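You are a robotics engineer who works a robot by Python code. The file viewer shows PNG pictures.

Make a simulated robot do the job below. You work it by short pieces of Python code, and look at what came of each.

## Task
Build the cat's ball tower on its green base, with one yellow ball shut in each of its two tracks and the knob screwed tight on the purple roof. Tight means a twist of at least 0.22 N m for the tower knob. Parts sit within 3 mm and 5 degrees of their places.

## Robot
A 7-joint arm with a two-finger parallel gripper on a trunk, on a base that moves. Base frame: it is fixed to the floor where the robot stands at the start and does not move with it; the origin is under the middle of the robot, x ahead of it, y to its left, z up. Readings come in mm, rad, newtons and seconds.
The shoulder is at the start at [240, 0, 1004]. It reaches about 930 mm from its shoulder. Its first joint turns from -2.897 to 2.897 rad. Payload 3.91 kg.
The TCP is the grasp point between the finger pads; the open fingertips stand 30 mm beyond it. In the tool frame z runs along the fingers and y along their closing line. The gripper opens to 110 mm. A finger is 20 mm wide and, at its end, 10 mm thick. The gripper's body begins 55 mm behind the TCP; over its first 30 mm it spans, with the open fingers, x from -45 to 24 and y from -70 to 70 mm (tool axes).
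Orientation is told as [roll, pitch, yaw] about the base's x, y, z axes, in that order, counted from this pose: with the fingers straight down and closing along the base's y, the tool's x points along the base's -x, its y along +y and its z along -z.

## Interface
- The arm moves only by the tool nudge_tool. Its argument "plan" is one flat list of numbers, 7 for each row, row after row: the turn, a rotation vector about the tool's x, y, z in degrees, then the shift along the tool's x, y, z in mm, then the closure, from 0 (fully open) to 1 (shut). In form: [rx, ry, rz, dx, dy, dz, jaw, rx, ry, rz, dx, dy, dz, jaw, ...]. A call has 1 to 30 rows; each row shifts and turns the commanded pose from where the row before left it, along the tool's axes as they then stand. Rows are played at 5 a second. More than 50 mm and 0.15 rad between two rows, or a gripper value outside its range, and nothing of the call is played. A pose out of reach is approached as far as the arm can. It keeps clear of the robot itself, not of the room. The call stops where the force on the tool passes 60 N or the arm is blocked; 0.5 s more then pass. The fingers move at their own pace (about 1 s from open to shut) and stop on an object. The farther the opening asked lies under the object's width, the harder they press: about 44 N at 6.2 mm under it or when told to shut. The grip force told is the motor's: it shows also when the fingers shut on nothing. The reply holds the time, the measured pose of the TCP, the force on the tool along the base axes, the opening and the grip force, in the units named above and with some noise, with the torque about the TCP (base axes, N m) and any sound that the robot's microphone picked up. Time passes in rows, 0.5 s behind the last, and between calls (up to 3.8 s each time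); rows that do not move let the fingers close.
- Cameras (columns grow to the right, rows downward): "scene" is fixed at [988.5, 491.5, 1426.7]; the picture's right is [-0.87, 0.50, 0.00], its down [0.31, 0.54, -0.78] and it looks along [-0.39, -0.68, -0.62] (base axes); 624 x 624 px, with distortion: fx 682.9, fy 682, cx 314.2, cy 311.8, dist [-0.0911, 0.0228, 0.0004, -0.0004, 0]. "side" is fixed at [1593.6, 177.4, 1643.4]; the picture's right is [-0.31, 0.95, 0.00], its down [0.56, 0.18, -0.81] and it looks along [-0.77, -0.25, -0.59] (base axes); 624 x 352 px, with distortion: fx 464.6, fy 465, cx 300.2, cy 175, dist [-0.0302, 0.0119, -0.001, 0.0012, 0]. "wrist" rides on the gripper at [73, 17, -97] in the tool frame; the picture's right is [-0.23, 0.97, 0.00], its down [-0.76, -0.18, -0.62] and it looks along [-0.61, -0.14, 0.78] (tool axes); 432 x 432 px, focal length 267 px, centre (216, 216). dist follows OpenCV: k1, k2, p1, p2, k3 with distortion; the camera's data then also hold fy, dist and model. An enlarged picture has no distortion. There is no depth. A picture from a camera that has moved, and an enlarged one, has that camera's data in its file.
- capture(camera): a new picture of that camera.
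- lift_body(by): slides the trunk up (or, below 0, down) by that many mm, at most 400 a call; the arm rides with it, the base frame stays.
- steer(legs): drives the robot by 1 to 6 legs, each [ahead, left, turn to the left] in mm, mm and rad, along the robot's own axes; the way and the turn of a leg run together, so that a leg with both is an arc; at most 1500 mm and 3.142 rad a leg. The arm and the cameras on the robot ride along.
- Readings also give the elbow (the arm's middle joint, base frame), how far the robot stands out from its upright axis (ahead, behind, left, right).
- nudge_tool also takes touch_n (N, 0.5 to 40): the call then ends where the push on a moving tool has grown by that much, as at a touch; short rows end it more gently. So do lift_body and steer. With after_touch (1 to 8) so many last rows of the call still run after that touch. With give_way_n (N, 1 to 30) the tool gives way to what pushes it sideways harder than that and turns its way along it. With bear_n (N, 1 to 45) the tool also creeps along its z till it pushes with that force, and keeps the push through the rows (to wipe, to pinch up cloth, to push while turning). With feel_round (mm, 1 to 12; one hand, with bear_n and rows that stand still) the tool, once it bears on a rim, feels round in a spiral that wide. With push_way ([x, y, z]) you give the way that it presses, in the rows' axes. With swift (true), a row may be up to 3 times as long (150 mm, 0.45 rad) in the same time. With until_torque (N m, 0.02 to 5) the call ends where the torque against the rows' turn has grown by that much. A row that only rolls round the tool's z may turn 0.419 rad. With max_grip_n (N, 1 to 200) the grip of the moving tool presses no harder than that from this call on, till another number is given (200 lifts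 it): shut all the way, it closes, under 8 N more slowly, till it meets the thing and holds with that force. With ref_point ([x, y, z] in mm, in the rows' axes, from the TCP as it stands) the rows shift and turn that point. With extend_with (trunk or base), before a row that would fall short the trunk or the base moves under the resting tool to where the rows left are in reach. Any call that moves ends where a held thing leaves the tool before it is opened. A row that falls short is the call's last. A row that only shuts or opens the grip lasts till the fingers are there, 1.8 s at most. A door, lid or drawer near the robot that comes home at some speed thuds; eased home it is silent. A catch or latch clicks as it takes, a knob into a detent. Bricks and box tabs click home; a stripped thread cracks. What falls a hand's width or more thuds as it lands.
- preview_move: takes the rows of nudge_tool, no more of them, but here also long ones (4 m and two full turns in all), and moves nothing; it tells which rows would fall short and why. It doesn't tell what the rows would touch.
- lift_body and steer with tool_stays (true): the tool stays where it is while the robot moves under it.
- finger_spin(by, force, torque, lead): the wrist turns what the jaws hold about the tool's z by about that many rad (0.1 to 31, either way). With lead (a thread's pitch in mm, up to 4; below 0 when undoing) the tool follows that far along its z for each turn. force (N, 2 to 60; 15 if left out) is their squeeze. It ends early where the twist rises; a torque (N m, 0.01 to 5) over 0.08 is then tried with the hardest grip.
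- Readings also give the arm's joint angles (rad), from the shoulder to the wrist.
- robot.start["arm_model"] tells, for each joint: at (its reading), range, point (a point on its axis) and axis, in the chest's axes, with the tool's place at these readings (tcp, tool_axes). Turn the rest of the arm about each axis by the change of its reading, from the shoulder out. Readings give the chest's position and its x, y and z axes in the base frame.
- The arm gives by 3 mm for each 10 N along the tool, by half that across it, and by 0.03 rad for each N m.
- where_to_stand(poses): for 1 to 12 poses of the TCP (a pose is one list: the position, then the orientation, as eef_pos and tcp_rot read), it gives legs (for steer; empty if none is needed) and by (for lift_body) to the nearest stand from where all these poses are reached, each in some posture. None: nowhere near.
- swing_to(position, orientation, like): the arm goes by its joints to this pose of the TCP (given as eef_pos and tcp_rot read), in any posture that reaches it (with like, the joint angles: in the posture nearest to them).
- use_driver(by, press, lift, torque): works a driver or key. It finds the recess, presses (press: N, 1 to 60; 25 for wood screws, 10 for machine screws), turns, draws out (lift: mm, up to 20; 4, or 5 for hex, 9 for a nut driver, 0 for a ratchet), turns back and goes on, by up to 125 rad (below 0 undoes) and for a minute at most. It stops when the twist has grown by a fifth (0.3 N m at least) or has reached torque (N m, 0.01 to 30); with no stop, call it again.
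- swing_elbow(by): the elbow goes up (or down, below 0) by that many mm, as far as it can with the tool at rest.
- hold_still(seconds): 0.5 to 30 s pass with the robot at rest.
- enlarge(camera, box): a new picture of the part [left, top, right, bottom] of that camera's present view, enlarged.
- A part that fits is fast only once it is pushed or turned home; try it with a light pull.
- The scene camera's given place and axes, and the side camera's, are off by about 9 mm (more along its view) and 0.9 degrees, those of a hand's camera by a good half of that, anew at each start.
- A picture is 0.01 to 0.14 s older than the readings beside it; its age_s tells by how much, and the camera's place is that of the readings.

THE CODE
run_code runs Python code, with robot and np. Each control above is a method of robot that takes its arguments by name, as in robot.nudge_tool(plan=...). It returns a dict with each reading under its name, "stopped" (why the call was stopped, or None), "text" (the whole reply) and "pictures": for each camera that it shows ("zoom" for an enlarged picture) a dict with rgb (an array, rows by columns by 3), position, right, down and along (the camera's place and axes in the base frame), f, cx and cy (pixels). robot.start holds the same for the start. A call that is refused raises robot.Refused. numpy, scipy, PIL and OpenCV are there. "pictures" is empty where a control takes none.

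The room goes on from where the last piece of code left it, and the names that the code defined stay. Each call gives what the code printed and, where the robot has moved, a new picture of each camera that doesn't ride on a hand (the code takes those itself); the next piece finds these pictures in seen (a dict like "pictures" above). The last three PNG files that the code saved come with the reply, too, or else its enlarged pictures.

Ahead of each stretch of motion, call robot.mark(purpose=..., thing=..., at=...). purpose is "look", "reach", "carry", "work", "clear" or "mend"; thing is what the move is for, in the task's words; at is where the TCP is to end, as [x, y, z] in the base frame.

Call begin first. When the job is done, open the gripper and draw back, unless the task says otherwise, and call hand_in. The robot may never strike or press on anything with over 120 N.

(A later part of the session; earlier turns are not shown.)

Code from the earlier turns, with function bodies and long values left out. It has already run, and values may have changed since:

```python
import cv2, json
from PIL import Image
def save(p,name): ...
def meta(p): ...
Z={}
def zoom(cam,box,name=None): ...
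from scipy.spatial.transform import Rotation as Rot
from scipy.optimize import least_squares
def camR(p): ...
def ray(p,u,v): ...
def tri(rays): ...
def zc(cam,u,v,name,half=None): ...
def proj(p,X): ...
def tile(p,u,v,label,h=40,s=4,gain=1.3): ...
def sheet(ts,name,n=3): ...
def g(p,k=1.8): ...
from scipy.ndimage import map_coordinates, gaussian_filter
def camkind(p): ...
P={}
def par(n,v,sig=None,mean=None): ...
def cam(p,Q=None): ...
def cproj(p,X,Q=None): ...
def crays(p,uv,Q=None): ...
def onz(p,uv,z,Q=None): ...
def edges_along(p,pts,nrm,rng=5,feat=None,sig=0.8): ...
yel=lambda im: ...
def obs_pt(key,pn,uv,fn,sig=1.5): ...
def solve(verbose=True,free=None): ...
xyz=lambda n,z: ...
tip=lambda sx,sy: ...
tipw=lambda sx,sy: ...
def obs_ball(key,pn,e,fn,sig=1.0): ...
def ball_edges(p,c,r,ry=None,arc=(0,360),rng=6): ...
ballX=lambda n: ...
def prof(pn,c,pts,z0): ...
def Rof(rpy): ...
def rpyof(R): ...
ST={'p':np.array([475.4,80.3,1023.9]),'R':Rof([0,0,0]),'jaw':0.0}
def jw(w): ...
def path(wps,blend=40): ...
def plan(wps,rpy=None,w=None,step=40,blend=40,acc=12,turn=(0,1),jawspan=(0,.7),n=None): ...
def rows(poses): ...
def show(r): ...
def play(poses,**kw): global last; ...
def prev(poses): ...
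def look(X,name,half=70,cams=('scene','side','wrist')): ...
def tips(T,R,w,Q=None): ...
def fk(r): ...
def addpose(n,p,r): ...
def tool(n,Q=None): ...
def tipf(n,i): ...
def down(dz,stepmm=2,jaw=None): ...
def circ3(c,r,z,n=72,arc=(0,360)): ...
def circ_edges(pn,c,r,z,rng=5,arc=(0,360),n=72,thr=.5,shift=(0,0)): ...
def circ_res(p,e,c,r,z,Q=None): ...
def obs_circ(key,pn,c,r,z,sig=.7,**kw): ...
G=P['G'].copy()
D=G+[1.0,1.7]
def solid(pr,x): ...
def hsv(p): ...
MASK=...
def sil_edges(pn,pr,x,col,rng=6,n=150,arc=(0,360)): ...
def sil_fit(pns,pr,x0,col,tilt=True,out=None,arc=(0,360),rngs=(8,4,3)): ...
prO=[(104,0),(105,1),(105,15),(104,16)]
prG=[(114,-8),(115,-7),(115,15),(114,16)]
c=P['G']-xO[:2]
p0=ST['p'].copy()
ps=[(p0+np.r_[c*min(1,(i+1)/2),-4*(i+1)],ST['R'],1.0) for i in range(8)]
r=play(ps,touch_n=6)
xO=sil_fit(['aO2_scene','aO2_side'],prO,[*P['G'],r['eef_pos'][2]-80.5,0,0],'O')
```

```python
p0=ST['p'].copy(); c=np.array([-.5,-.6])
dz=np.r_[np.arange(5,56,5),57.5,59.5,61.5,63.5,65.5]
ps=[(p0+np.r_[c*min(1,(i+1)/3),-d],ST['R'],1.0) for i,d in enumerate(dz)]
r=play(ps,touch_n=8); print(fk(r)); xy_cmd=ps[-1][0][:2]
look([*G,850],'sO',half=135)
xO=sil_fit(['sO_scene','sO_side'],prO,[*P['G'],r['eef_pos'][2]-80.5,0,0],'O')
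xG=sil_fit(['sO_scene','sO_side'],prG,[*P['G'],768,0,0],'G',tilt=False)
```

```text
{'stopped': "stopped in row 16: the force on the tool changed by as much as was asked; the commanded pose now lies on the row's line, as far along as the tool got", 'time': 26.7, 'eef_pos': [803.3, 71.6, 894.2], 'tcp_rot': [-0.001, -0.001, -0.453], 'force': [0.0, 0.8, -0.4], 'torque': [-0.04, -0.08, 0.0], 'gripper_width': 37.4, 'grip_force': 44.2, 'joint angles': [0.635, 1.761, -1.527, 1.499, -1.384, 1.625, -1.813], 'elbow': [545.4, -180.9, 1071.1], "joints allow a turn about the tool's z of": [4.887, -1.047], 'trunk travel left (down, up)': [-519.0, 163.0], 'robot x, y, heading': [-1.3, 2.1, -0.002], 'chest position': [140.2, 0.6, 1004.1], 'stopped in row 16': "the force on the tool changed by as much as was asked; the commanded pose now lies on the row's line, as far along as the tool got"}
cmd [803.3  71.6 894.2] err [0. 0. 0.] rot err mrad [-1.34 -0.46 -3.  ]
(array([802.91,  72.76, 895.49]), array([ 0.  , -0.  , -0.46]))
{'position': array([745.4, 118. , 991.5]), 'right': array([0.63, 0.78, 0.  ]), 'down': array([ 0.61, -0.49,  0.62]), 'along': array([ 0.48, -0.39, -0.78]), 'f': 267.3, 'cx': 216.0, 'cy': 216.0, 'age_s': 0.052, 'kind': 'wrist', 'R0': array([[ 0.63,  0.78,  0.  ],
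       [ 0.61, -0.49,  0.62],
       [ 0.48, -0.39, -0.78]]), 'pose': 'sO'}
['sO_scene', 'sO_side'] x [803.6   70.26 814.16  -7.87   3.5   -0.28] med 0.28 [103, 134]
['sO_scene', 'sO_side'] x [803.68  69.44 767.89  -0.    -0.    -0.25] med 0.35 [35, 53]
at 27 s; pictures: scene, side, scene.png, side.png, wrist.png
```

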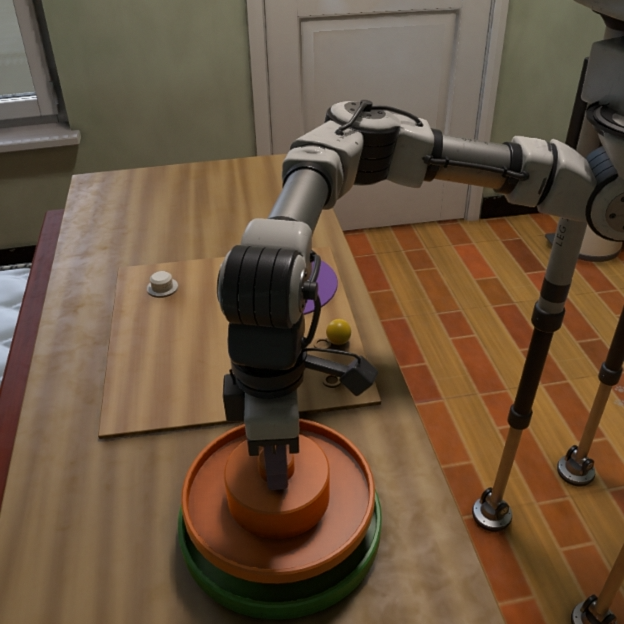

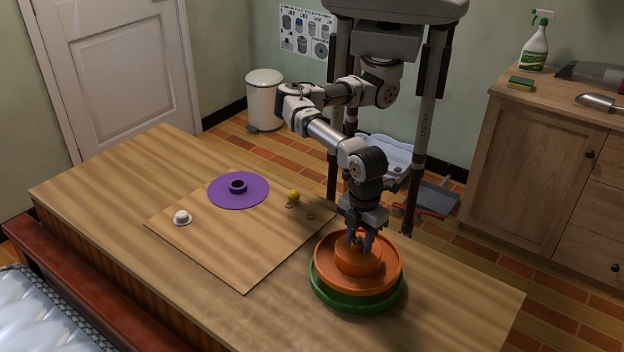

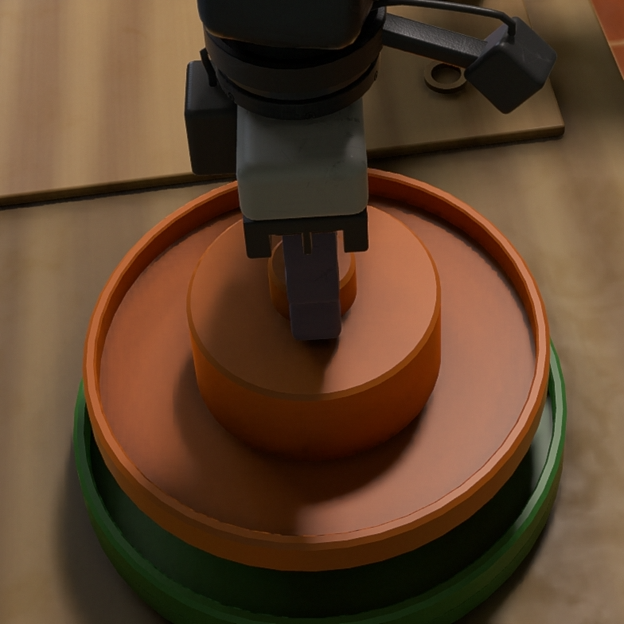

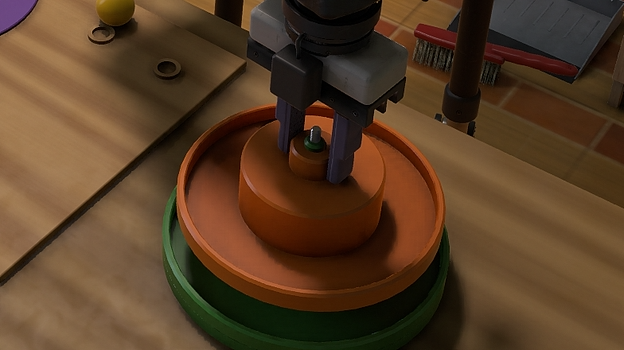

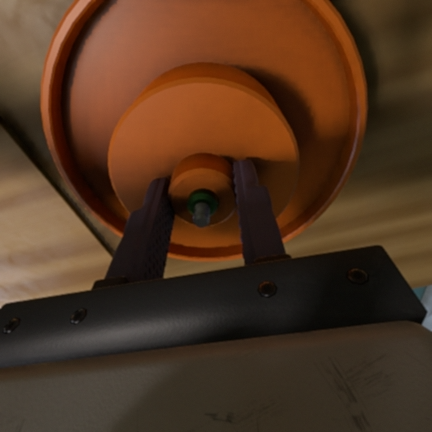

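```python
print(cproj(Z['aO_scene'],np.r_[P['B'],P['zball']]),cproj(Z['sO_side'],np.r_[P['B'],P['zball']]))
ST['p']=np.r_[xy_cmd,895.2]; p0=ST['p'].copy(); B=P['B']+[0.8,1.2]
robot.mark(purpose='clear',thing='orange tier',at=[float(x) for x in p0])
r=play([(p0,ST['R'],jw(64))])
robot.mark(purpose='reach',thing='second yellow ball',at=[float(B[0]),float(B[1]),804.])
r=play(plan([[p0[0],p0[1],965],[*B,900],[*B,804]],blend=[32,55],step=42,acc=9))
look([*P['B'],795],'hB',half=70); addpose('hB',Z['hB_wrist_full'],last)
```

```text
[[474.27  24.86]] [[115.4    6.32]]
{'stopped': None, 'time': 27.4, 'eef_pos': [803.3, 71.6, 894.2], 'tcp_rot': [-0.001, -0.001, -0.453], 'force': [-0.2, -0.3, -0.8], 'mean force': [-0.03, 0.1, 0.19], 'torque': [-0.04, 0.02, 0.01], 'gripper_width': 64.3, 'grip_force': 0.1, 'joint angles': [0.635, 1.761, -1.527, 1.499, -1.384, 1.625, -1.813], 'elbow': [545.4, -180.9, 1071.1], "joints allow a turn about the tool's z of": [4.887, -1.047], 'trunk travel left (down, up)': [-519.0, 163.0], 'robot x, y, heading': [-1.3, 2.1, -0.002], 'chest position': [140.2, 0.6, 1004.1]}
cmd [803.17  71.28 895.2 ] err [ 0.13  0.32 -1.  ] rot err mrad [-1.34 -0.46 -3.  ]
{'stopped': None, 'time': 31.1, 'eef_pos': [579.0, -165.6, 803.9], 'tcp_rot': [-0.001, -0.001, -0.453], 'force': [-0.5, -0.8, 0.7], 'torque': [0.04, 0.0, 0.01], 'gripper_width': 64.3, 'grip_force': 0.1, 'joint angles': [1.573, 1.58, -1.564, 2.234, -1.559, 1.571, -2.026], 'elbow': [274.4, -357.5, 1009.1], "joints allow a turn about the tool's z of": [5.061, -0.873], 'trunk travel left (down, up)': [-519.0, 163.0], 'robot x, y, heading': [-1.3, 2.1, -0.002], 'chest position': [140.2, 0.6, 1004.1]}
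cmd [ 580.52 -165.88  804.  ] err [-1.52  0.28 -0.1 ] rot err mrad [-1.34 -0.46 -3.  ]
{'position': array([ 523.6, -120.5,  900.4]), 'right': array([0.63, 0.78, 0.  ]), 'down': array([ 0.61, -0.49,  0.62]), 'along': array([ 0.48, -0.39, -0.78]), 'f': 267.3, 'cx': 216.0, 'cy': 216.0, 'age_s': 0.032, 'kind': 'wrist', 'R0': array([[ 0.63,  0.78,  0.  ],
       [ 0.61, -0.49,  0.62],
       [ 0.48, -0.39, -0.78]]), 'pose': 'hB'}
hB implied [ 581.62 -167.55  803.21] [   1.68    2.24 -454.  ] read [579.0, -165.6, 803.9] fk [ 580.36 -166.3   802.89] cmd [ 580.52 -165.88  804.  ]
at 31 s; pictures: scene, side, scene.png, side.png, wrist.png
```

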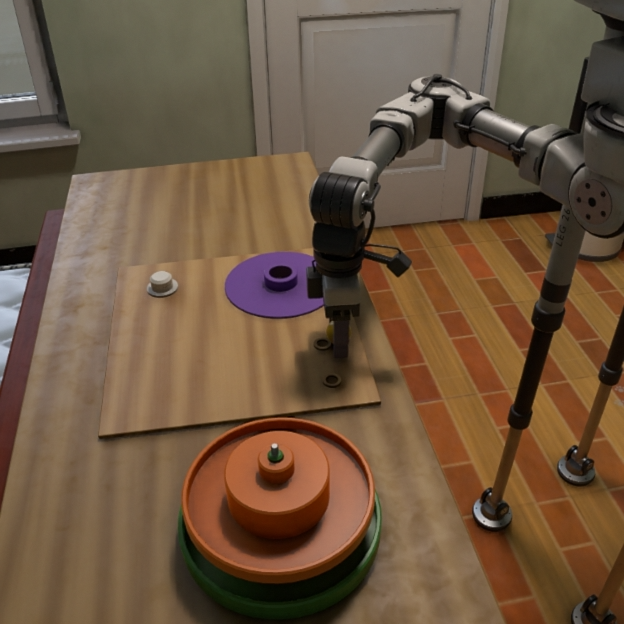

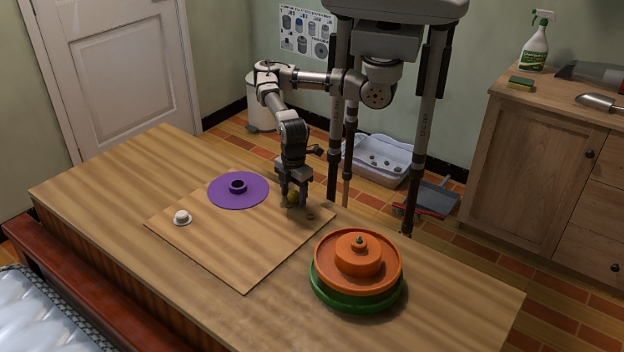

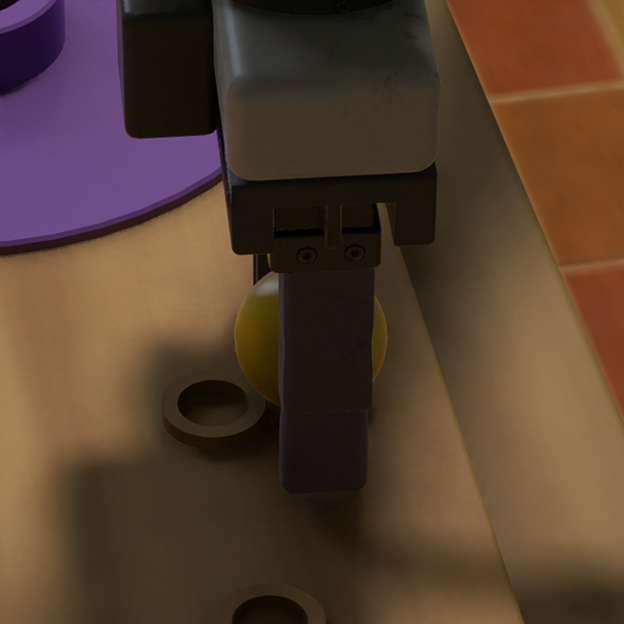

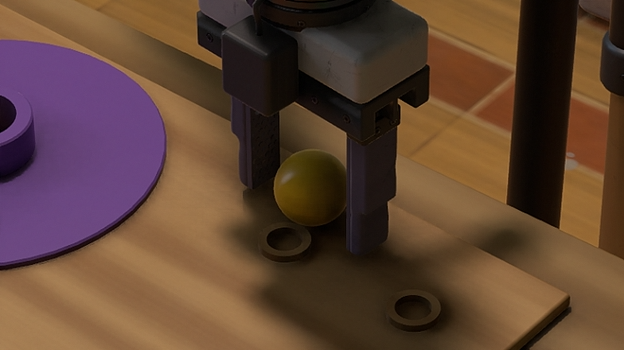

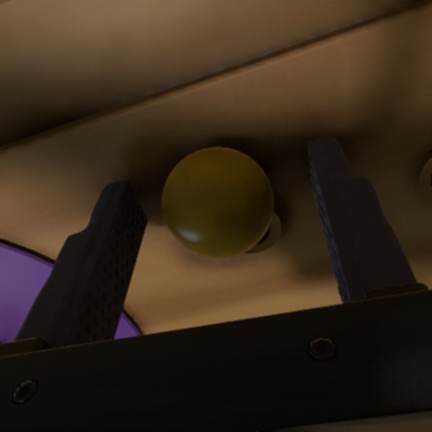

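```python
look([*G,830],'tO',half=135,cams=('scene','side'))
xO=sil_fit(['tO_scene','tO_side'],prO,[*P['G'],814,0,0],'O')
look([*G,888],'stud',half=10,cams=('scene','side'))
obs_ball('B4','hB_wrist',ball_edges(Z['hB_wrist'],(218,202),55.5,rng=4),ballX('B'),.7)
p0=ST['p'].copy()
r=play([(p0,ST['R'],1.0)],max_grip_n=18)
assert 34<r['gripper_width']<39
yaw=-0.15; D=P['G']-77.5*np.array([np.cos(yaw),np.sin(yaw)])+[0.5,1.5]
robot.mark(purpose='carry',thing='second yellow ball',at=[float(D[0]),float(D[1]),853.5])
r=play(plan([[p0[0],p0[1],900],[*D,920],[*D,859]],rpy=[0,0,yaw],turn=(.15,.8),blend=[60,35],step=38,acc=10))
look([*D,845],'pB',half=90); addpose('pB',Z['pB_wrist_full'],last)
```

```text
['tO_scene', 'tO_side'] x [803.63  70.35 814.27  -8.38   3.    -0.29] med 0.29 [98, 147]
{'stopped': None, 'time': 33.1, 'eef_pos': [579.1, -165.6, 803.7], 'tcp_rot': [-0.001, -0.001, -0.453], 'force': [0.2, 0.8, 0.6], 'mean force': [0.1, -0.07, 0.01], 'torque': [0.01, -0.04, -0.03], 'gripper_width': 36.7, 'grip_force': 17.8, 'joint angles': [1.573, 1.58, -1.564, 2.232, -1.559, 1.571, -2.026], 'elbow': [274.4, -357.5, 1009.1], "joints allow a turn about the tool's z of": [5.061, -0.873], 'trunk travel left (down, up)': [-519.0, 163.0], 'robot x, y, heading': [-1.3, 2.1, -0.002], 'chest position': [140.2, 0.6, 1004.1]}
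cmd [ 580.52 -165.88  804.  ] err [-1.42  0.28 -0.3 ] rot err mrad [-1.34 -0.46 -3.  ]
{'stopped': None, 'time': 36.5, 'eef_pos': [729.3, 82.0, 858.2], 'tcp_rot': [0.0, 0.004, -0.154], 'force': [0.1, -0.3, 0.1], 'torque': [0.0, 0.01, 0.01], 'gripper_width': 36.7, 'grip_force': 17.1, 'joint angles': [0.749, 1.712, -1.531, 1.813, -1.421, 1.576, -1.92], 'elbow': [526.6, -215.0, 1056.2], "joints allow a turn about the tool's z of": [5.061, -1.047], 'trunk travel left (down, up)': [-519.0, 163.0], 'robot x, y, heading': [-1.3, 2.1, -0.002], 'chest position': [140.2, 0.6, 1004.1]}
cmd [727.81  82.57 859.  ] err [ 1.49 -0.57 -0.8 ] rot err mrad [ 0.61  3.95 -4.  ]
{'position': array([660.9, 109. , 955.2]), 'right': array([ 0.37,  0.93, -0.  ]), 'down': array([ 0.73, -0.29,  0.62]), 'along': array([ 0.58, -0.23, -0.78]), 'f': 267.3, 'cx': 216.0, 'cy': 216.0, 'age_s': 0.041, 'kind': 'wrist', 'R0': array([[ 0.37,  0.93, -0.  ],
       [ 0.73, -0.29,  0.62],
       [ 0.58, -0.23, -0.78]]), 'pose': 'pB'}
pB implied [730.08  81.16 857.9 ] [   1.05    3.81 -154.03] read [729.3, 82.0, 858.2] fk [728.73  82.46 857.87] cmd [727.81  82.57 859.  ]
at 37 s; pictures: scene, side, scene.png, side.png, wrist.png
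```

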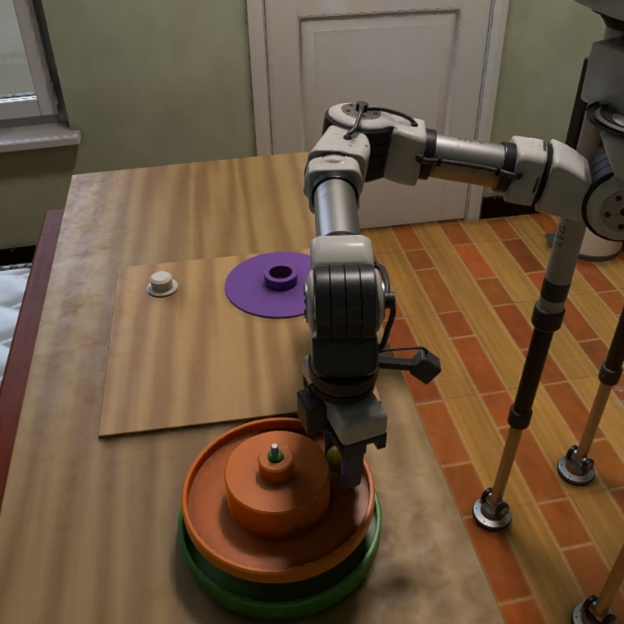

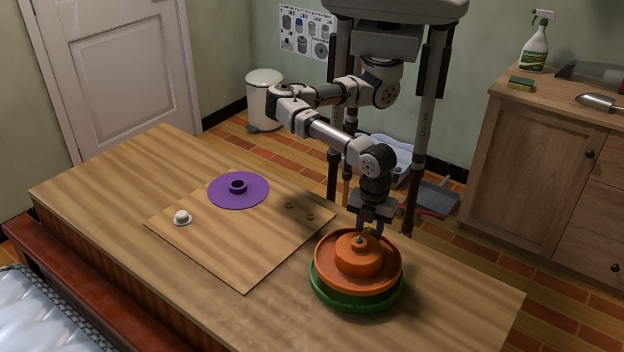

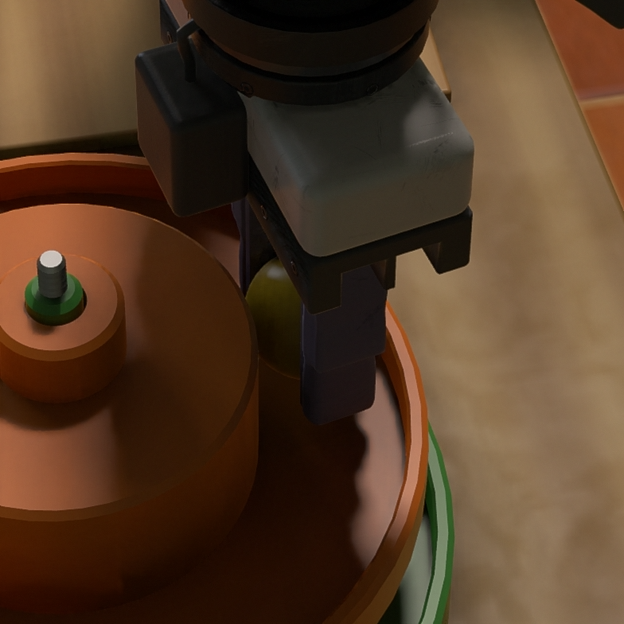

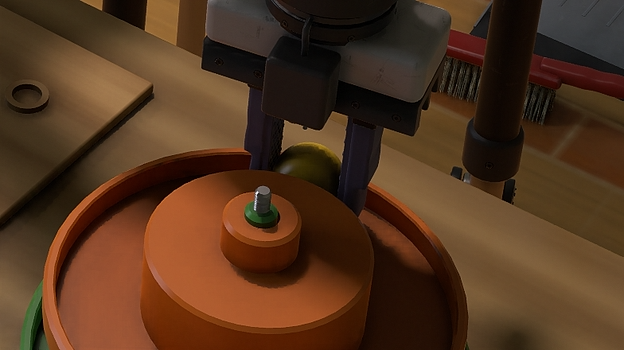

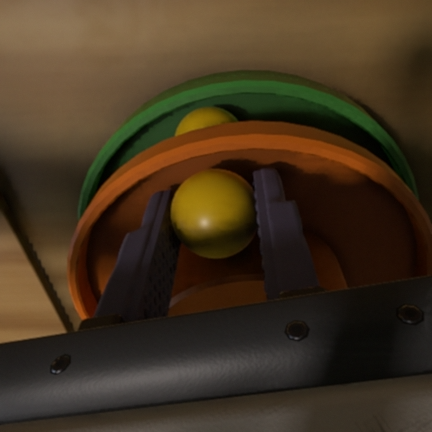

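```python
p0=ST['p'].copy(); c=np.array([-1.2,0])
ps=[(p0+np.r_[c*min(1,(i+1)/2),-1.5*(i+1)],ST['R'],1.0) for i in range(6)]
r=play(ps,touch_n=3); print(fk(r)); xy_cmd=ps[-1][0][:2]
a=Z['stud_scene']['rgb'][212:412,212:412]; b=Z['stud_side']['rgb'][125:225,262:362]
Image.fromarray(np.hstack([cv2.resize(a,(600,600),interpolation=cv2.INTER_CUBIC),cv2.resize(b,(600,600),interpolation=cv2.INTER_CUBIC)])).save('a.png')
```

```text
{'stopped': "stopped in row 6: the force on the tool changed by as much as was asked; the commanded pose now lies on the row's line, as far along as the tool got", 'time': 38.4, 'eef_pos': [726.3, 82.3, 852.8], 'tcp_rot': [0.0, 0.004, -0.154], 'force': [-0.1, -1.0, 0.8], 'torque': [0.01, -0.01, 0.01], 'gripper_width': 36.7, 'grip_force': 16.9, 'joint angles': [0.754, 1.707, -1.538, 1.824, -1.428, 1.569, -1.916], 'elbow': [523.0, -217.5, 1053.0], "joints allow a turn about the tool's z of": [5.061, -1.047], 'trunk travel left (down, up)': [-519.0, 163.0], 'robot x, y, heading': [-1.3, 2.1, -0.002], 'chest position': [140.2, 0.6, 1004.1], 'stopped in row 6': "the force on the tool changed by as much as was asked; the commanded pose now lies on the row's line, as far along as the tool got"}
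cmd [726.3  82.3 852.8] err [0. 0. 0.] rot err mrad [ 0.61  3.95 -4.  ]
(array([726.51,  81.81, 853.08]), array([ 0.  ,  0.  , -0.15]))
at 38 s; pictures: scene, side, a.png
```

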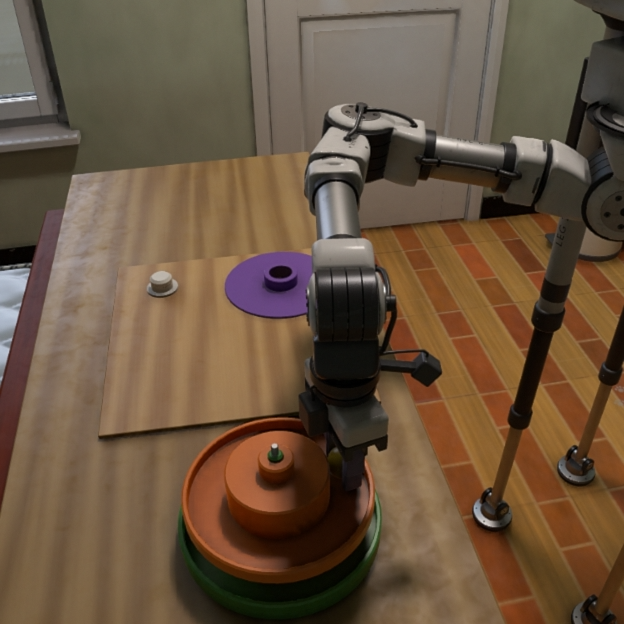

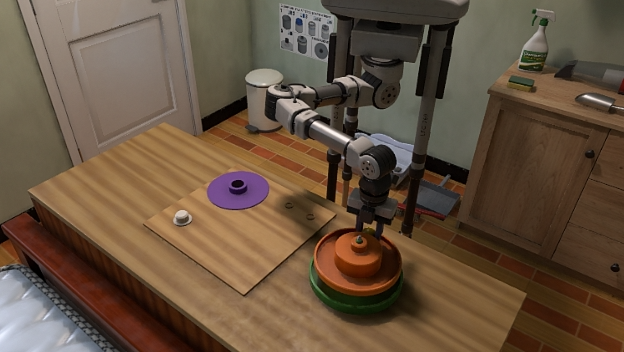

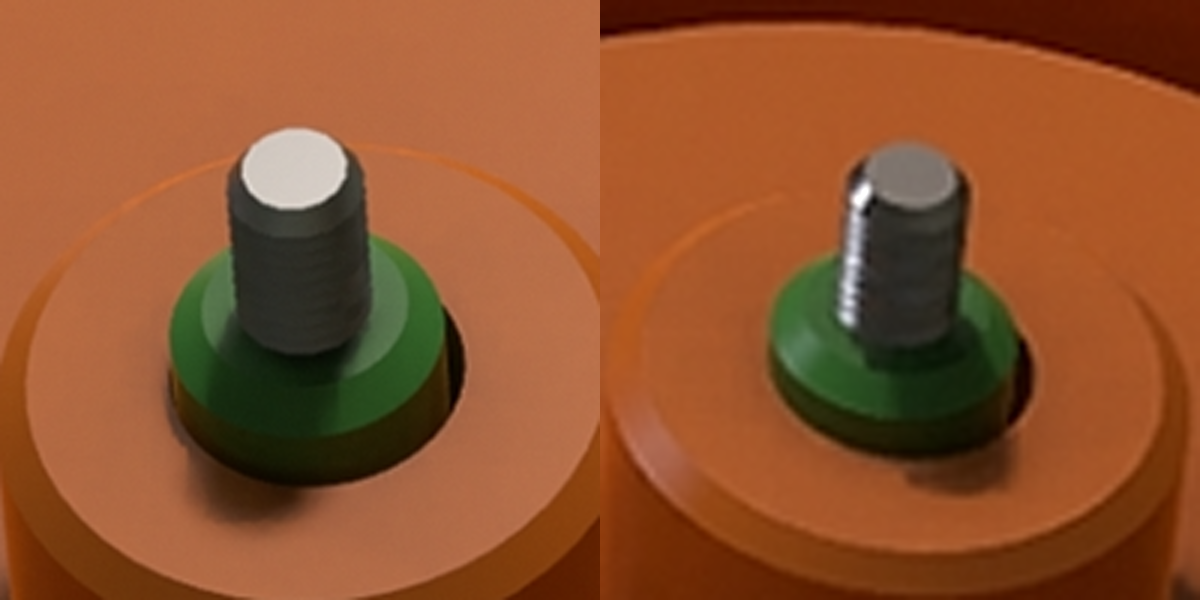

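```python
prP=[(94,0),(95,1),(95,3),(94,4)]
xP=sil_fit(['s_roof','d_roof'],prP,[*P['Pu'],768,0,0],'P')
ST['p']=np.r_[xy_cmd,853.0]; p0=ST['p'].copy(); Pu=P['Pu']+[0.3,0.8]
robot.mark(purpose='clear',thing='second yellow ball',at=[float(x) for x in p0])
r=play([(p0,ST['R'],jw(50))])
robot.mark(purpose='reach',thing='purple roof',at=[float(Pu[0]),float(Pu[1]),806.])
ps=plan([[p0[0],p0[1],945],[*Pu,885],[*Pu,806]],rpy=[0,0,-0.55],w=84,jawspan=(.2,1),turn=(.2,.8),blend=[35,45],step=44,acc=10)
prev(ps); r=play(ps)
look([*P['Pu'],790],'hP',half=105); addpose('hP',Z['hP_wrist_full'],last)
```

```text
['s_roof', 'd_roof'] x [ 583.45 -344.63  768.44    6.33   -3.23   -0.71] med 0.3 [150, 150]
{'stopped': None, 'time': 39.1, 'eef_pos': [726.3, 82.3, 852.7], 'tcp_rot': [0.0, 0.004, -0.154], 'force': [0.1, 0.2, 0.8], 'mean force': [0.22, -0.16, 0.47], 'torque': [0.01, -0.03, 0.01], 'gripper_width': 50.4, 'grip_force': 0.0, 'joint angles': [0.754, 1.707, -1.538, 1.824, -1.428, 1.569, -1.916], 'elbow': [523.0, -217.5, 1053.0], "joints allow a turn about the tool's z of": [5.061, -1.047], 'trunk travel left (down, up)': [-519.0, 163.0], 'robot x, y, heading': [-1.3, 2.1, -0.002], 'chest position': [140.2, 0.6, 1004.1]}
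cmd [726.61  82.57 853.  ] err [-0.31 -0.27 -0.3 ] rot err mrad [ 0.61  3.95 -4.  ]
every row is in reach
{'stopped': None, 'time': 43.1, 'eef_pos': [583.4, -343.1, 804.8], 'tcp_rot': [-0.004, 0.002, -0.552], 'force': [-0.4, -0.6, -0.8], 'torque': [0.0, 0.0, 0.0], 'gripper_width': 84.7, 'grip_force': 0.1, 'joint angles': [1.717, 1.555, -1.545, 1.864, -1.58, 1.604, -2.44], 'elbow': [223.2, -362.0, 998.2], "joints allow a turn about the tool's z of": [5.411, -0.524], 'trunk travel left (down, up)': [-519.0, 163.0], 'robot x, y, heading': [-1.3, 2.1, -0.002], 'chest position': [140.2, 0.6, 1004.1]}
cmd [ 584.   -343.26  806.  ] err [-0.6   0.16 -1.2 ] rot err mrad [-2.36  3.8  -2.  ]
{'position': array([ 530.3, -292.3,  900.6]), 'right': array([ 0.71,  0.71, -0.01]), 'down': array([ 0.56, -0.55,  0.62]), 'along': array([ 0.44, -0.44, -0.78]), 'f': 267.3, 'cx': 216.0, 'cy': 216.0, 'age_s': 0.056, 'kind': 'wrist', 'R0': array([[ 0.71,  0.71, -0.01],
       [ 0.56, -0.55,  0.62],
       [ 0.44, -0.44, -0.78]]), 'pose': 'hP'}
hP implied [ 582.91 -345.44  803.46] [  -4.24    2.94 -555.39] read [583.4, -343.1, 804.8] fk [ 583.01 -343.4   804.52] cmd [ 584.   -343.26  806.  ]
at 43 s; pictures: scene, side, scene.png, side.png, wrist.png
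```

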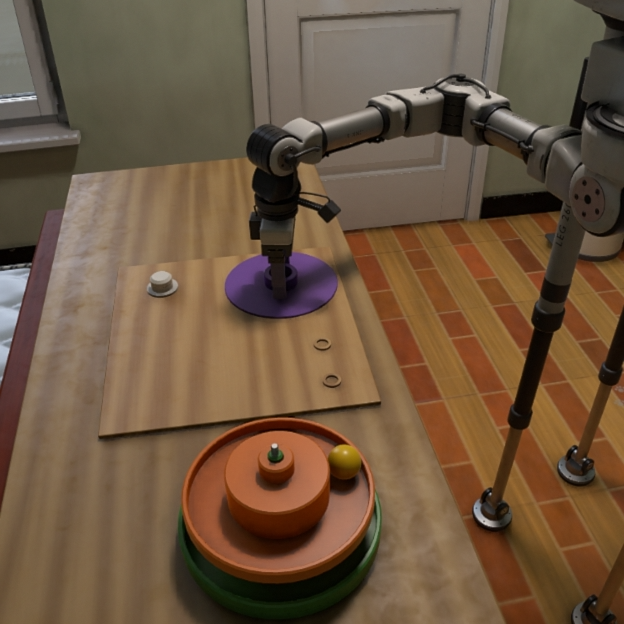

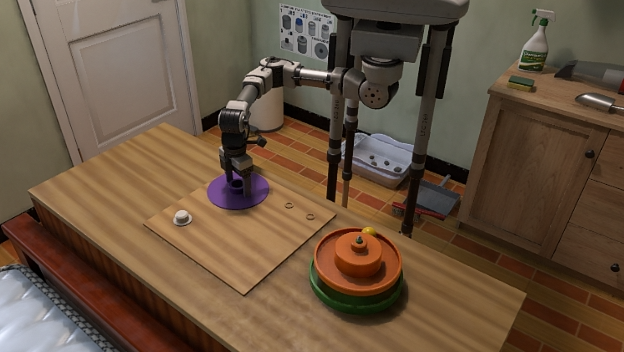

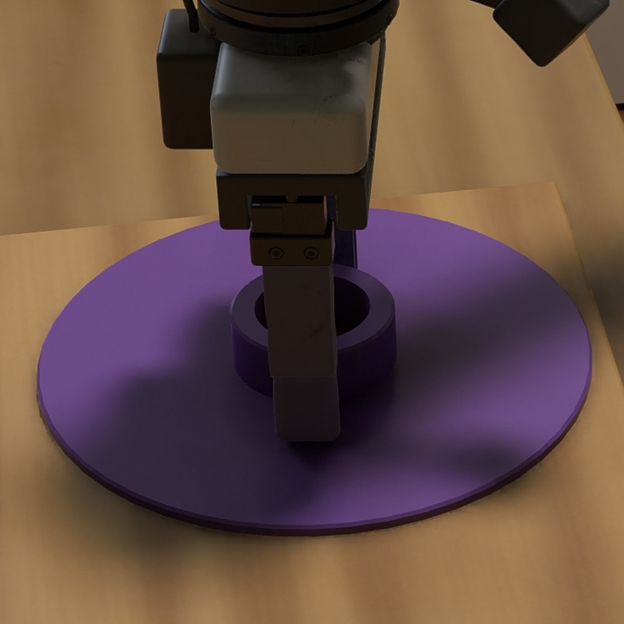

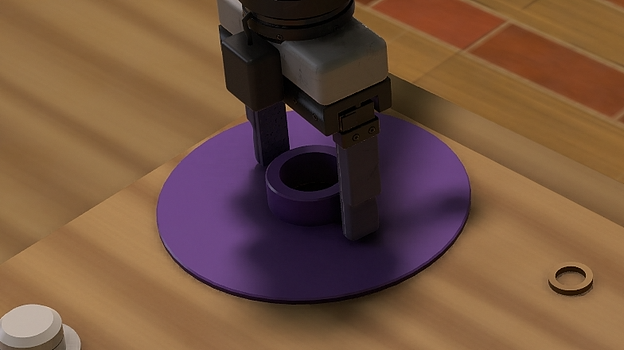

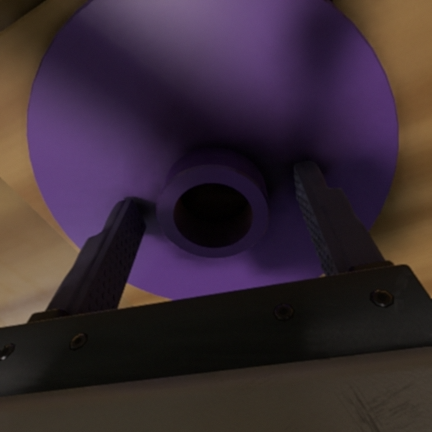

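```python
look([*G,830],'tO',half=135,cams=('scene','side'))
xO=sil_fit(['tO_scene','tO_side'],prO,[*P['G'],814,0,0],'O')
p0=ST['p'].copy()
r=play([(p0,ST['R'],1.0)],max_grip_n=40)
assert 52<r['gripper_width']<58
D=xO[:2]+[-0.3,1.5]
robot.mark(purpose='carry',thing='purple roof',at=[float(xO[0]),float(xO[1]),898.])
ps=plan([[p0[0],p0[1],958],[*D,958],[*D,928]],rpy=[0,0,-0.45],turn=(.15,.8),blend=[115,22],step=38,acc=7)
print(np.array([p for p,_,_ in ps])[-8:])
r=play(ps)
look([*G,890],'aP',half=120); addpose('aP',Z['aP_wrist_full'],last)
xP=sil_fit(['aP_scene','aP_side'],prP,[*P['G'],r['eef_pos'][2]-36,0,0],'P')
```

```text
['tO_scene', 'tO_side'] x [803.58  70.31 814.21  -8.38   3.33  -0.28] med 0.27 [97, 139]
{'stopped': None, 'time': 44.3, 'eef_pos': [583.4, -343.0, 804.8], 'tcp_rot': [-0.004, 0.002, -0.556], 'force': [0.6, 0.0, 0.7], 'mean force': [-0.1, -0.12, 0.37], 'torque': [-0.03, 0.09, 0.01], 'gripper_width': 54.4, 'grip_force': 43.0, 'joint angles': [1.717, 1.555, -1.545, 1.866, -1.581, 1.604, -2.44], 'elbow': [223.2, -362.0, 998.2], "joints allow a turn about the tool's z of": [5.411, -0.524], 'trunk travel left (down, up)': [-519.0, 163.0], 'robot x, y, heading': [-1.3, 2.1, -0.002], 'chest position': [140.2, 0.6, 1004.1]}
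cmd [ 584.   -343.26  806.  ] err [-0.6   0.26 -1.2 ] rot err mrad [-2.35  3.8  -6.  ]
[[741.8  -44.56 958.  ]
 [758.91 -12.17 958.  ]
 [775.42  19.08 958.  ]
 [789.1   44.96 958.  ]
 [799.45  64.56 954.61]
 [803.12  71.5  941.  ]
 [803.28  71.81 931.25]
 [803.28  71.81 928.  ]]
{'stopped': None, 'time': 49.0, 'eef_pos': [804.5, 72.0, 928.4], 'tcp_rot': [0.0, 0.0, -0.451], 'force': [0.1, -0.8, -2.6], 'torque': [-0.01, -0.03, 0.0], 'gripper_width': 54.4, 'grip_force': 43.8, 'joint angles': [0.628, 1.836, -1.529, 1.464, -1.311, 1.639, -1.84], 'elbow': [543.1, -175.1, 1097.7], "joints allow a turn about the tool's z of": [4.887, -1.047], 'trunk travel left (down, up)': [-519.0, 163.0], 'robot x, y, heading': [-1.3, 2.1, -0.002], 'chest position': [140.3, 0.3, 1002.0]}
cmd [803.28  71.81 928.  ] err [1.22 0.19 0.4 ] rot err mrad [ 0.  0. -1.]
{'position': array([ 745.3,  117.9, 1025.5]), 'right': array([ 0.63,  0.78, -0.  ]), 'down': array([ 0.61, -0.49,  0.62]), 'along': array([ 0.48, -0.39, -0.78]), 'f': 267.3, 'cx': 216.0, 'cy': 216.0, 'age_s': 0.034, 'kind': 'wrist', 'R0': array([[ 0.63,  0.78, -0.  ],
       [ 0.61, -0.49,  0.62],
       [ 0.48, -0.39, -0.78]]), 'pose': 'aP'}
aP implied [803.46  70.69 928.46] [   0.39    0.39 -453.37] read [804.5, 72.0, 928.4] fk [803.93  71.88 926.27] cmd [803.28  71.81 928.  ]
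['aP_scene', 'aP_side'] x [805.48  70.07 890.27  -1.69  -0.62  -0.33] med 0.21 [99, 128]
at 49 s; pictures: scene, side, scene.png, side.png, wrist.png
```

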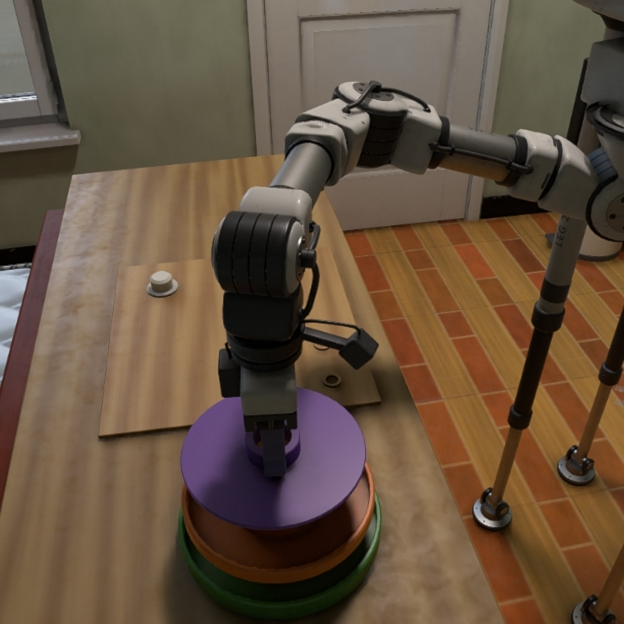

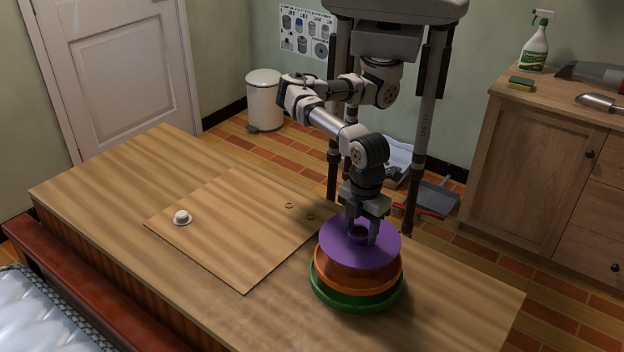

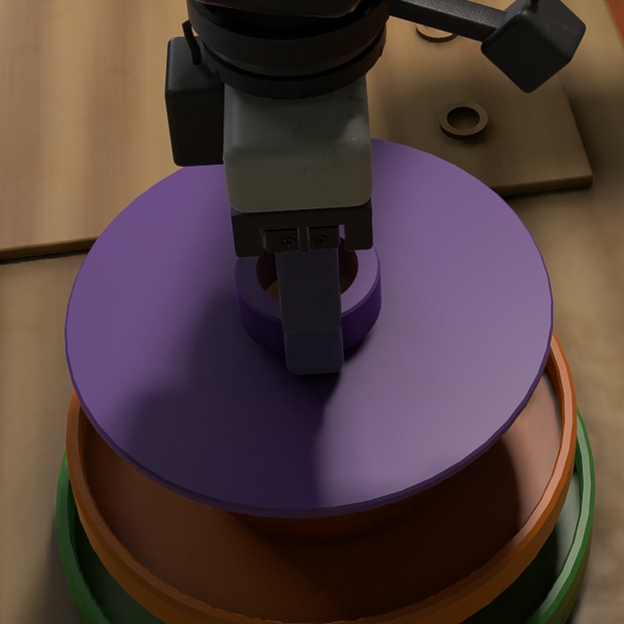

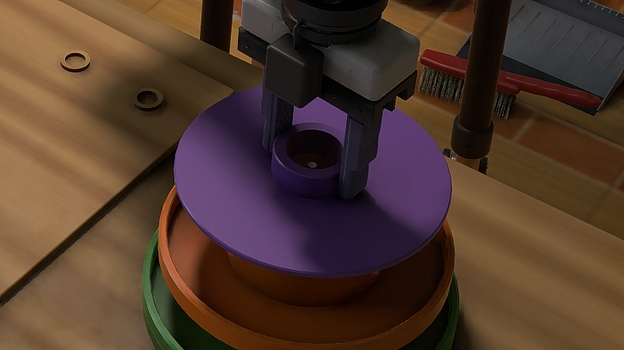

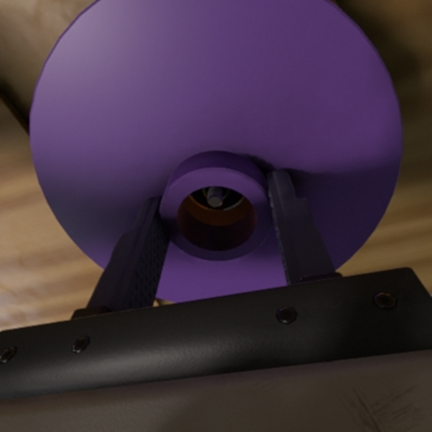

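```python
p0=ST['p'].copy(); c=xO[:2]-xP[:2]+[0,-0.2]
dz=np.r_[2,4,7,10,13,17,21,24,26.5,28.5,30.5,32.5,34.5]
ps=[(p0+np.r_[c*min(1,(i+1)/2),-d],ST['R'],1.0) for i,d in enumerate(dz)]
r=play(ps,touch_n=8); print(fk(r)); xy_cmd=ps[-1][0][:2]
look([*G,860],'sP',half=135)
xP=sil_fit(['sP_scene','sP_side'],prP,[*P['G'],r['eef_pos'][2]-38,0,0],'P')
xG=sil_fit(['sP_scene','sP_side'],prG,[*P['G'],768,0,0],'G',tilt=False)
```

```text
{'stopped': "stopped in row 13: the force on the tool changed by as much as was asked; the commanded pose now lies on the row's line, as far along as the tool got", 'time': 52.2, 'eef_pos': [801.5, 69.4, 898.9], 'tcp_rot': [-0.004, 0.003, -0.451], 'force': [-0.7, -0.1, 0.6], 'torque': [-0.05, 0.1, -0.02], 'gripper_width': 54.4, 'grip_force': 44.4, 'joint angles': [0.637, 1.801, -1.56, 1.497, -1.342, 1.602, -1.826], 'elbow': [543.1, -179.8, 1082.8], "joints allow a turn about the tool's z of": [4.887, -1.047], 'trunk travel left (down, up)': [-518.0, 164.0], 'robot x, y, heading': [-1.3, 2.1, -0.002], 'chest position': [140.1, 0.3, 1001.9], 'stopped in row 13': "the force on the tool changed by as much as was asked; the commanded pose now lies on the row's line, as far along as the tool got"}
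cmd [801.5  69.4 898.9] err [0. 0. 0.] rot err mrad [-2.29  4.44 -0.99]
(array([801.84,  70.88, 897.2 ]), array([-0.  ,  0.  , -0.45]))
{'position': array([745.6, 116.3, 996.7]), 'right': array([ 0.63,  0.78, -0.01]), 'down': array([ 0.61, -0.49,  0.62]), 'along': array([ 0.48, -0.4 , -0.78]), 'f': 267.3, 'cx': 216.0, 'cy': 216.0, 'age_s': 0.046, 'kind': 'wrist', 'R0': array([[ 0.63,  0.78, -0.01],
       [ 0.61, -0.49,  0.62],
       [ 0.48, -0.4 , -0.78]]), 'pose': 'sP'}
['sP_scene', 'sP_side'] x [803.23  68.49 860.92  -3.16   2.79  -0.26] med 0.18 [95, 126]
['sP_scene', 'sP_side'] x [803.68  69.42 767.78  -0.    -0.    -0.24] med 0.39 [36, 51]
at 52 s; pictures: scene, side, scene.png, side.png, wrist.png
```

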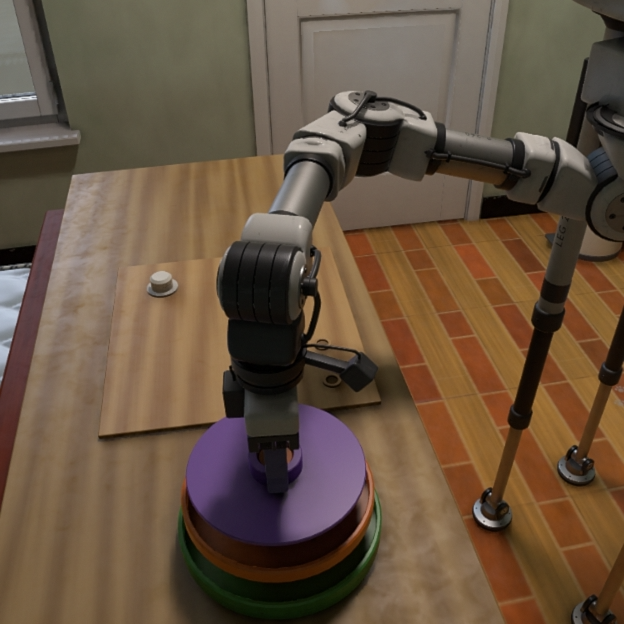

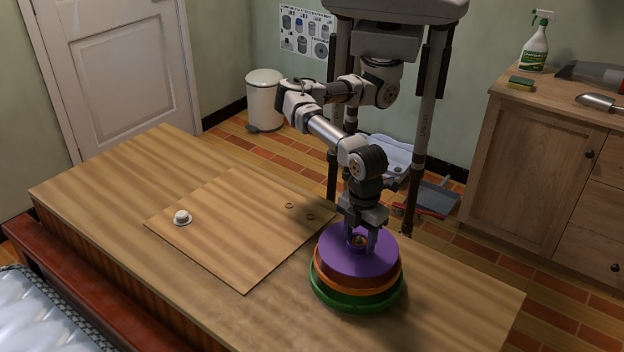

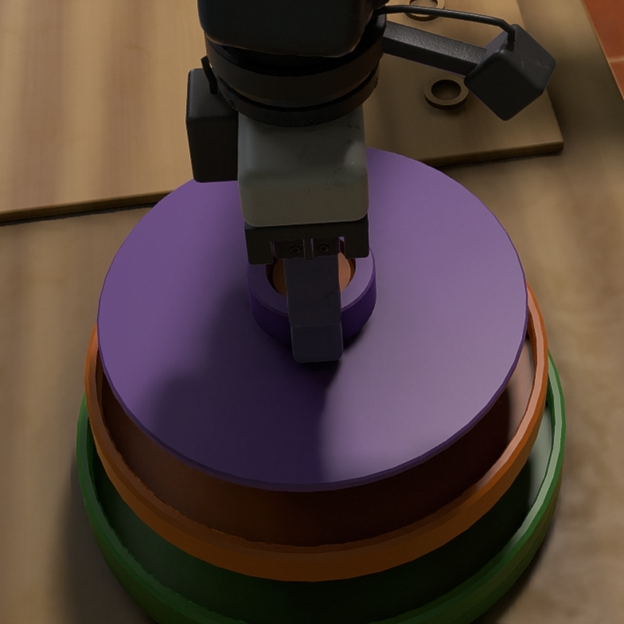

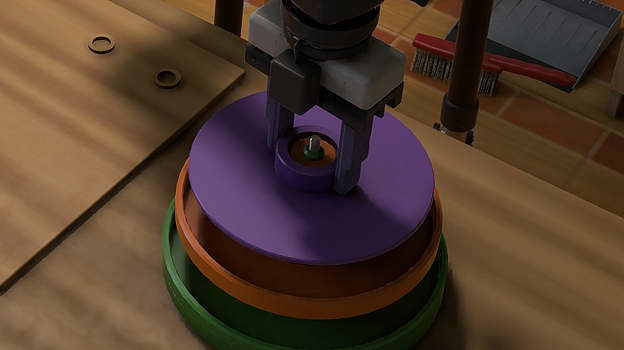

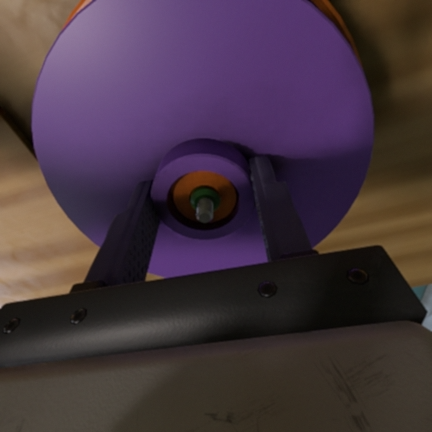

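```python
ST['p']=np.r_[xy_cmd,898.5]; p0=ST['p'].copy(); K=P['K']+[1.0,1.2]
robot.mark(purpose='clear',thing='purple roof',at=[float(x) for x in p0])
r=play([(p0,ST['R'],jw(74))])
robot.mark(purpose='reach',thing='tower knob',at=[float(K[0]),float(K[1]),805.])
ps=plan([[p0[0],p0[1],965],[*K,900],[*K,838]],rpy=[0,0,-0.75],w=62,jawspan=(.2,1),turn=(.15,.8),blend=[32,40],step=44,acc=9)
prev(ps); r=play(ps)
look([*P['K'],795],'hK',half=60); addpose('hK',Z['hK_wrist_full'],last)
```

```text
{'stopped': None, 'time': 53.0, 'eef_pos': [801.5, 69.4, 898.9], 'tcp_rot': [-0.006, 0.003, -0.451], 'force': [0.1, 0.1, 0.8], 'mean force': [-0.2, -0.17, 0.1], 'torque': [-0.05, 0.0, -0.01], 'gripper_width': 74.4, 'grip_force': 0.1, 'joint angles': [0.639, 1.801, -1.56, 1.497, -1.342, 1.602, -1.826], 'elbow': [543.1, -179.8, 1082.8], "joints allow a turn about the tool's z of": [4.887, -1.047], 'trunk travel left (down, up)': [-518.0, 164.0], 'robot x, y, heading': [-1.3, 2.1, -0.002], 'chest position': [140.2, 0.3, 1002.0]}
cmd [801.38  71.84 898.5 ] err [ 0.12 -2.44  0.4 ] rot err mrad [-4.1   5.31 -0.99]
every row is in reach
{'stopped': None, 'time': 57.1, 'eef_pos': [760.2, -434.7, 838.2], 'tcp_rot': [-0.002, 0.001, -0.749], 'force': [0.1, -0.2, 0.4], 'torque': [0.0, 0.02, 0.01], 'gripper_width': 62.7, 'grip_force': 0.1, 'joint angles': [1.145, 1.655, -1.609, 0.901, -1.484, 1.595, -2.639], 'elbow': [419.0, -311.1, 1032.1], "joints allow a turn about the tool's z of": [5.585, -0.349], 'trunk travel left (down, up)': [-518.0, 164.0], 'robot x, y, heading': [-1.3, 2.1, -0.002], 'chest position': [140.2, 0.3, 1002.0]}
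cmd [ 761.45 -433.27  838.  ] err [-1.25 -1.43  0.2 ] rot err mrad [-0.78  2.09  1.  ]
{'position': array([ 719. , -373.7,  934.3]), 'right': array([ 0.83,  0.56, -0.  ]), 'down': array([ 0.44, -0.65,  0.62]), 'along': array([ 0.35, -0.52, -0.78]), 'f': 267.3, 'cx': 216.0, 'cy': 216.0, 'age_s': 0.039, 'kind': 'wrist', 'R0': array([[ 0.83,  0.56, -0.  ],
       [ 0.44, -0.65,  0.62],
       [ 0.35, -0.52, -0.78]]), 'pose': 'hK'}
hK implied [ 760.55 -436.01  837.26] [  -2.25    1.13 -750.68] read [760.2, -434.7, 838.2] fk [ 760.59 -433.67  837.1 ] cmd [ 761.45 -433.27  838.  ]
at 57 s; pictures: scene, side, scene.png, side.png, wrist.png
```

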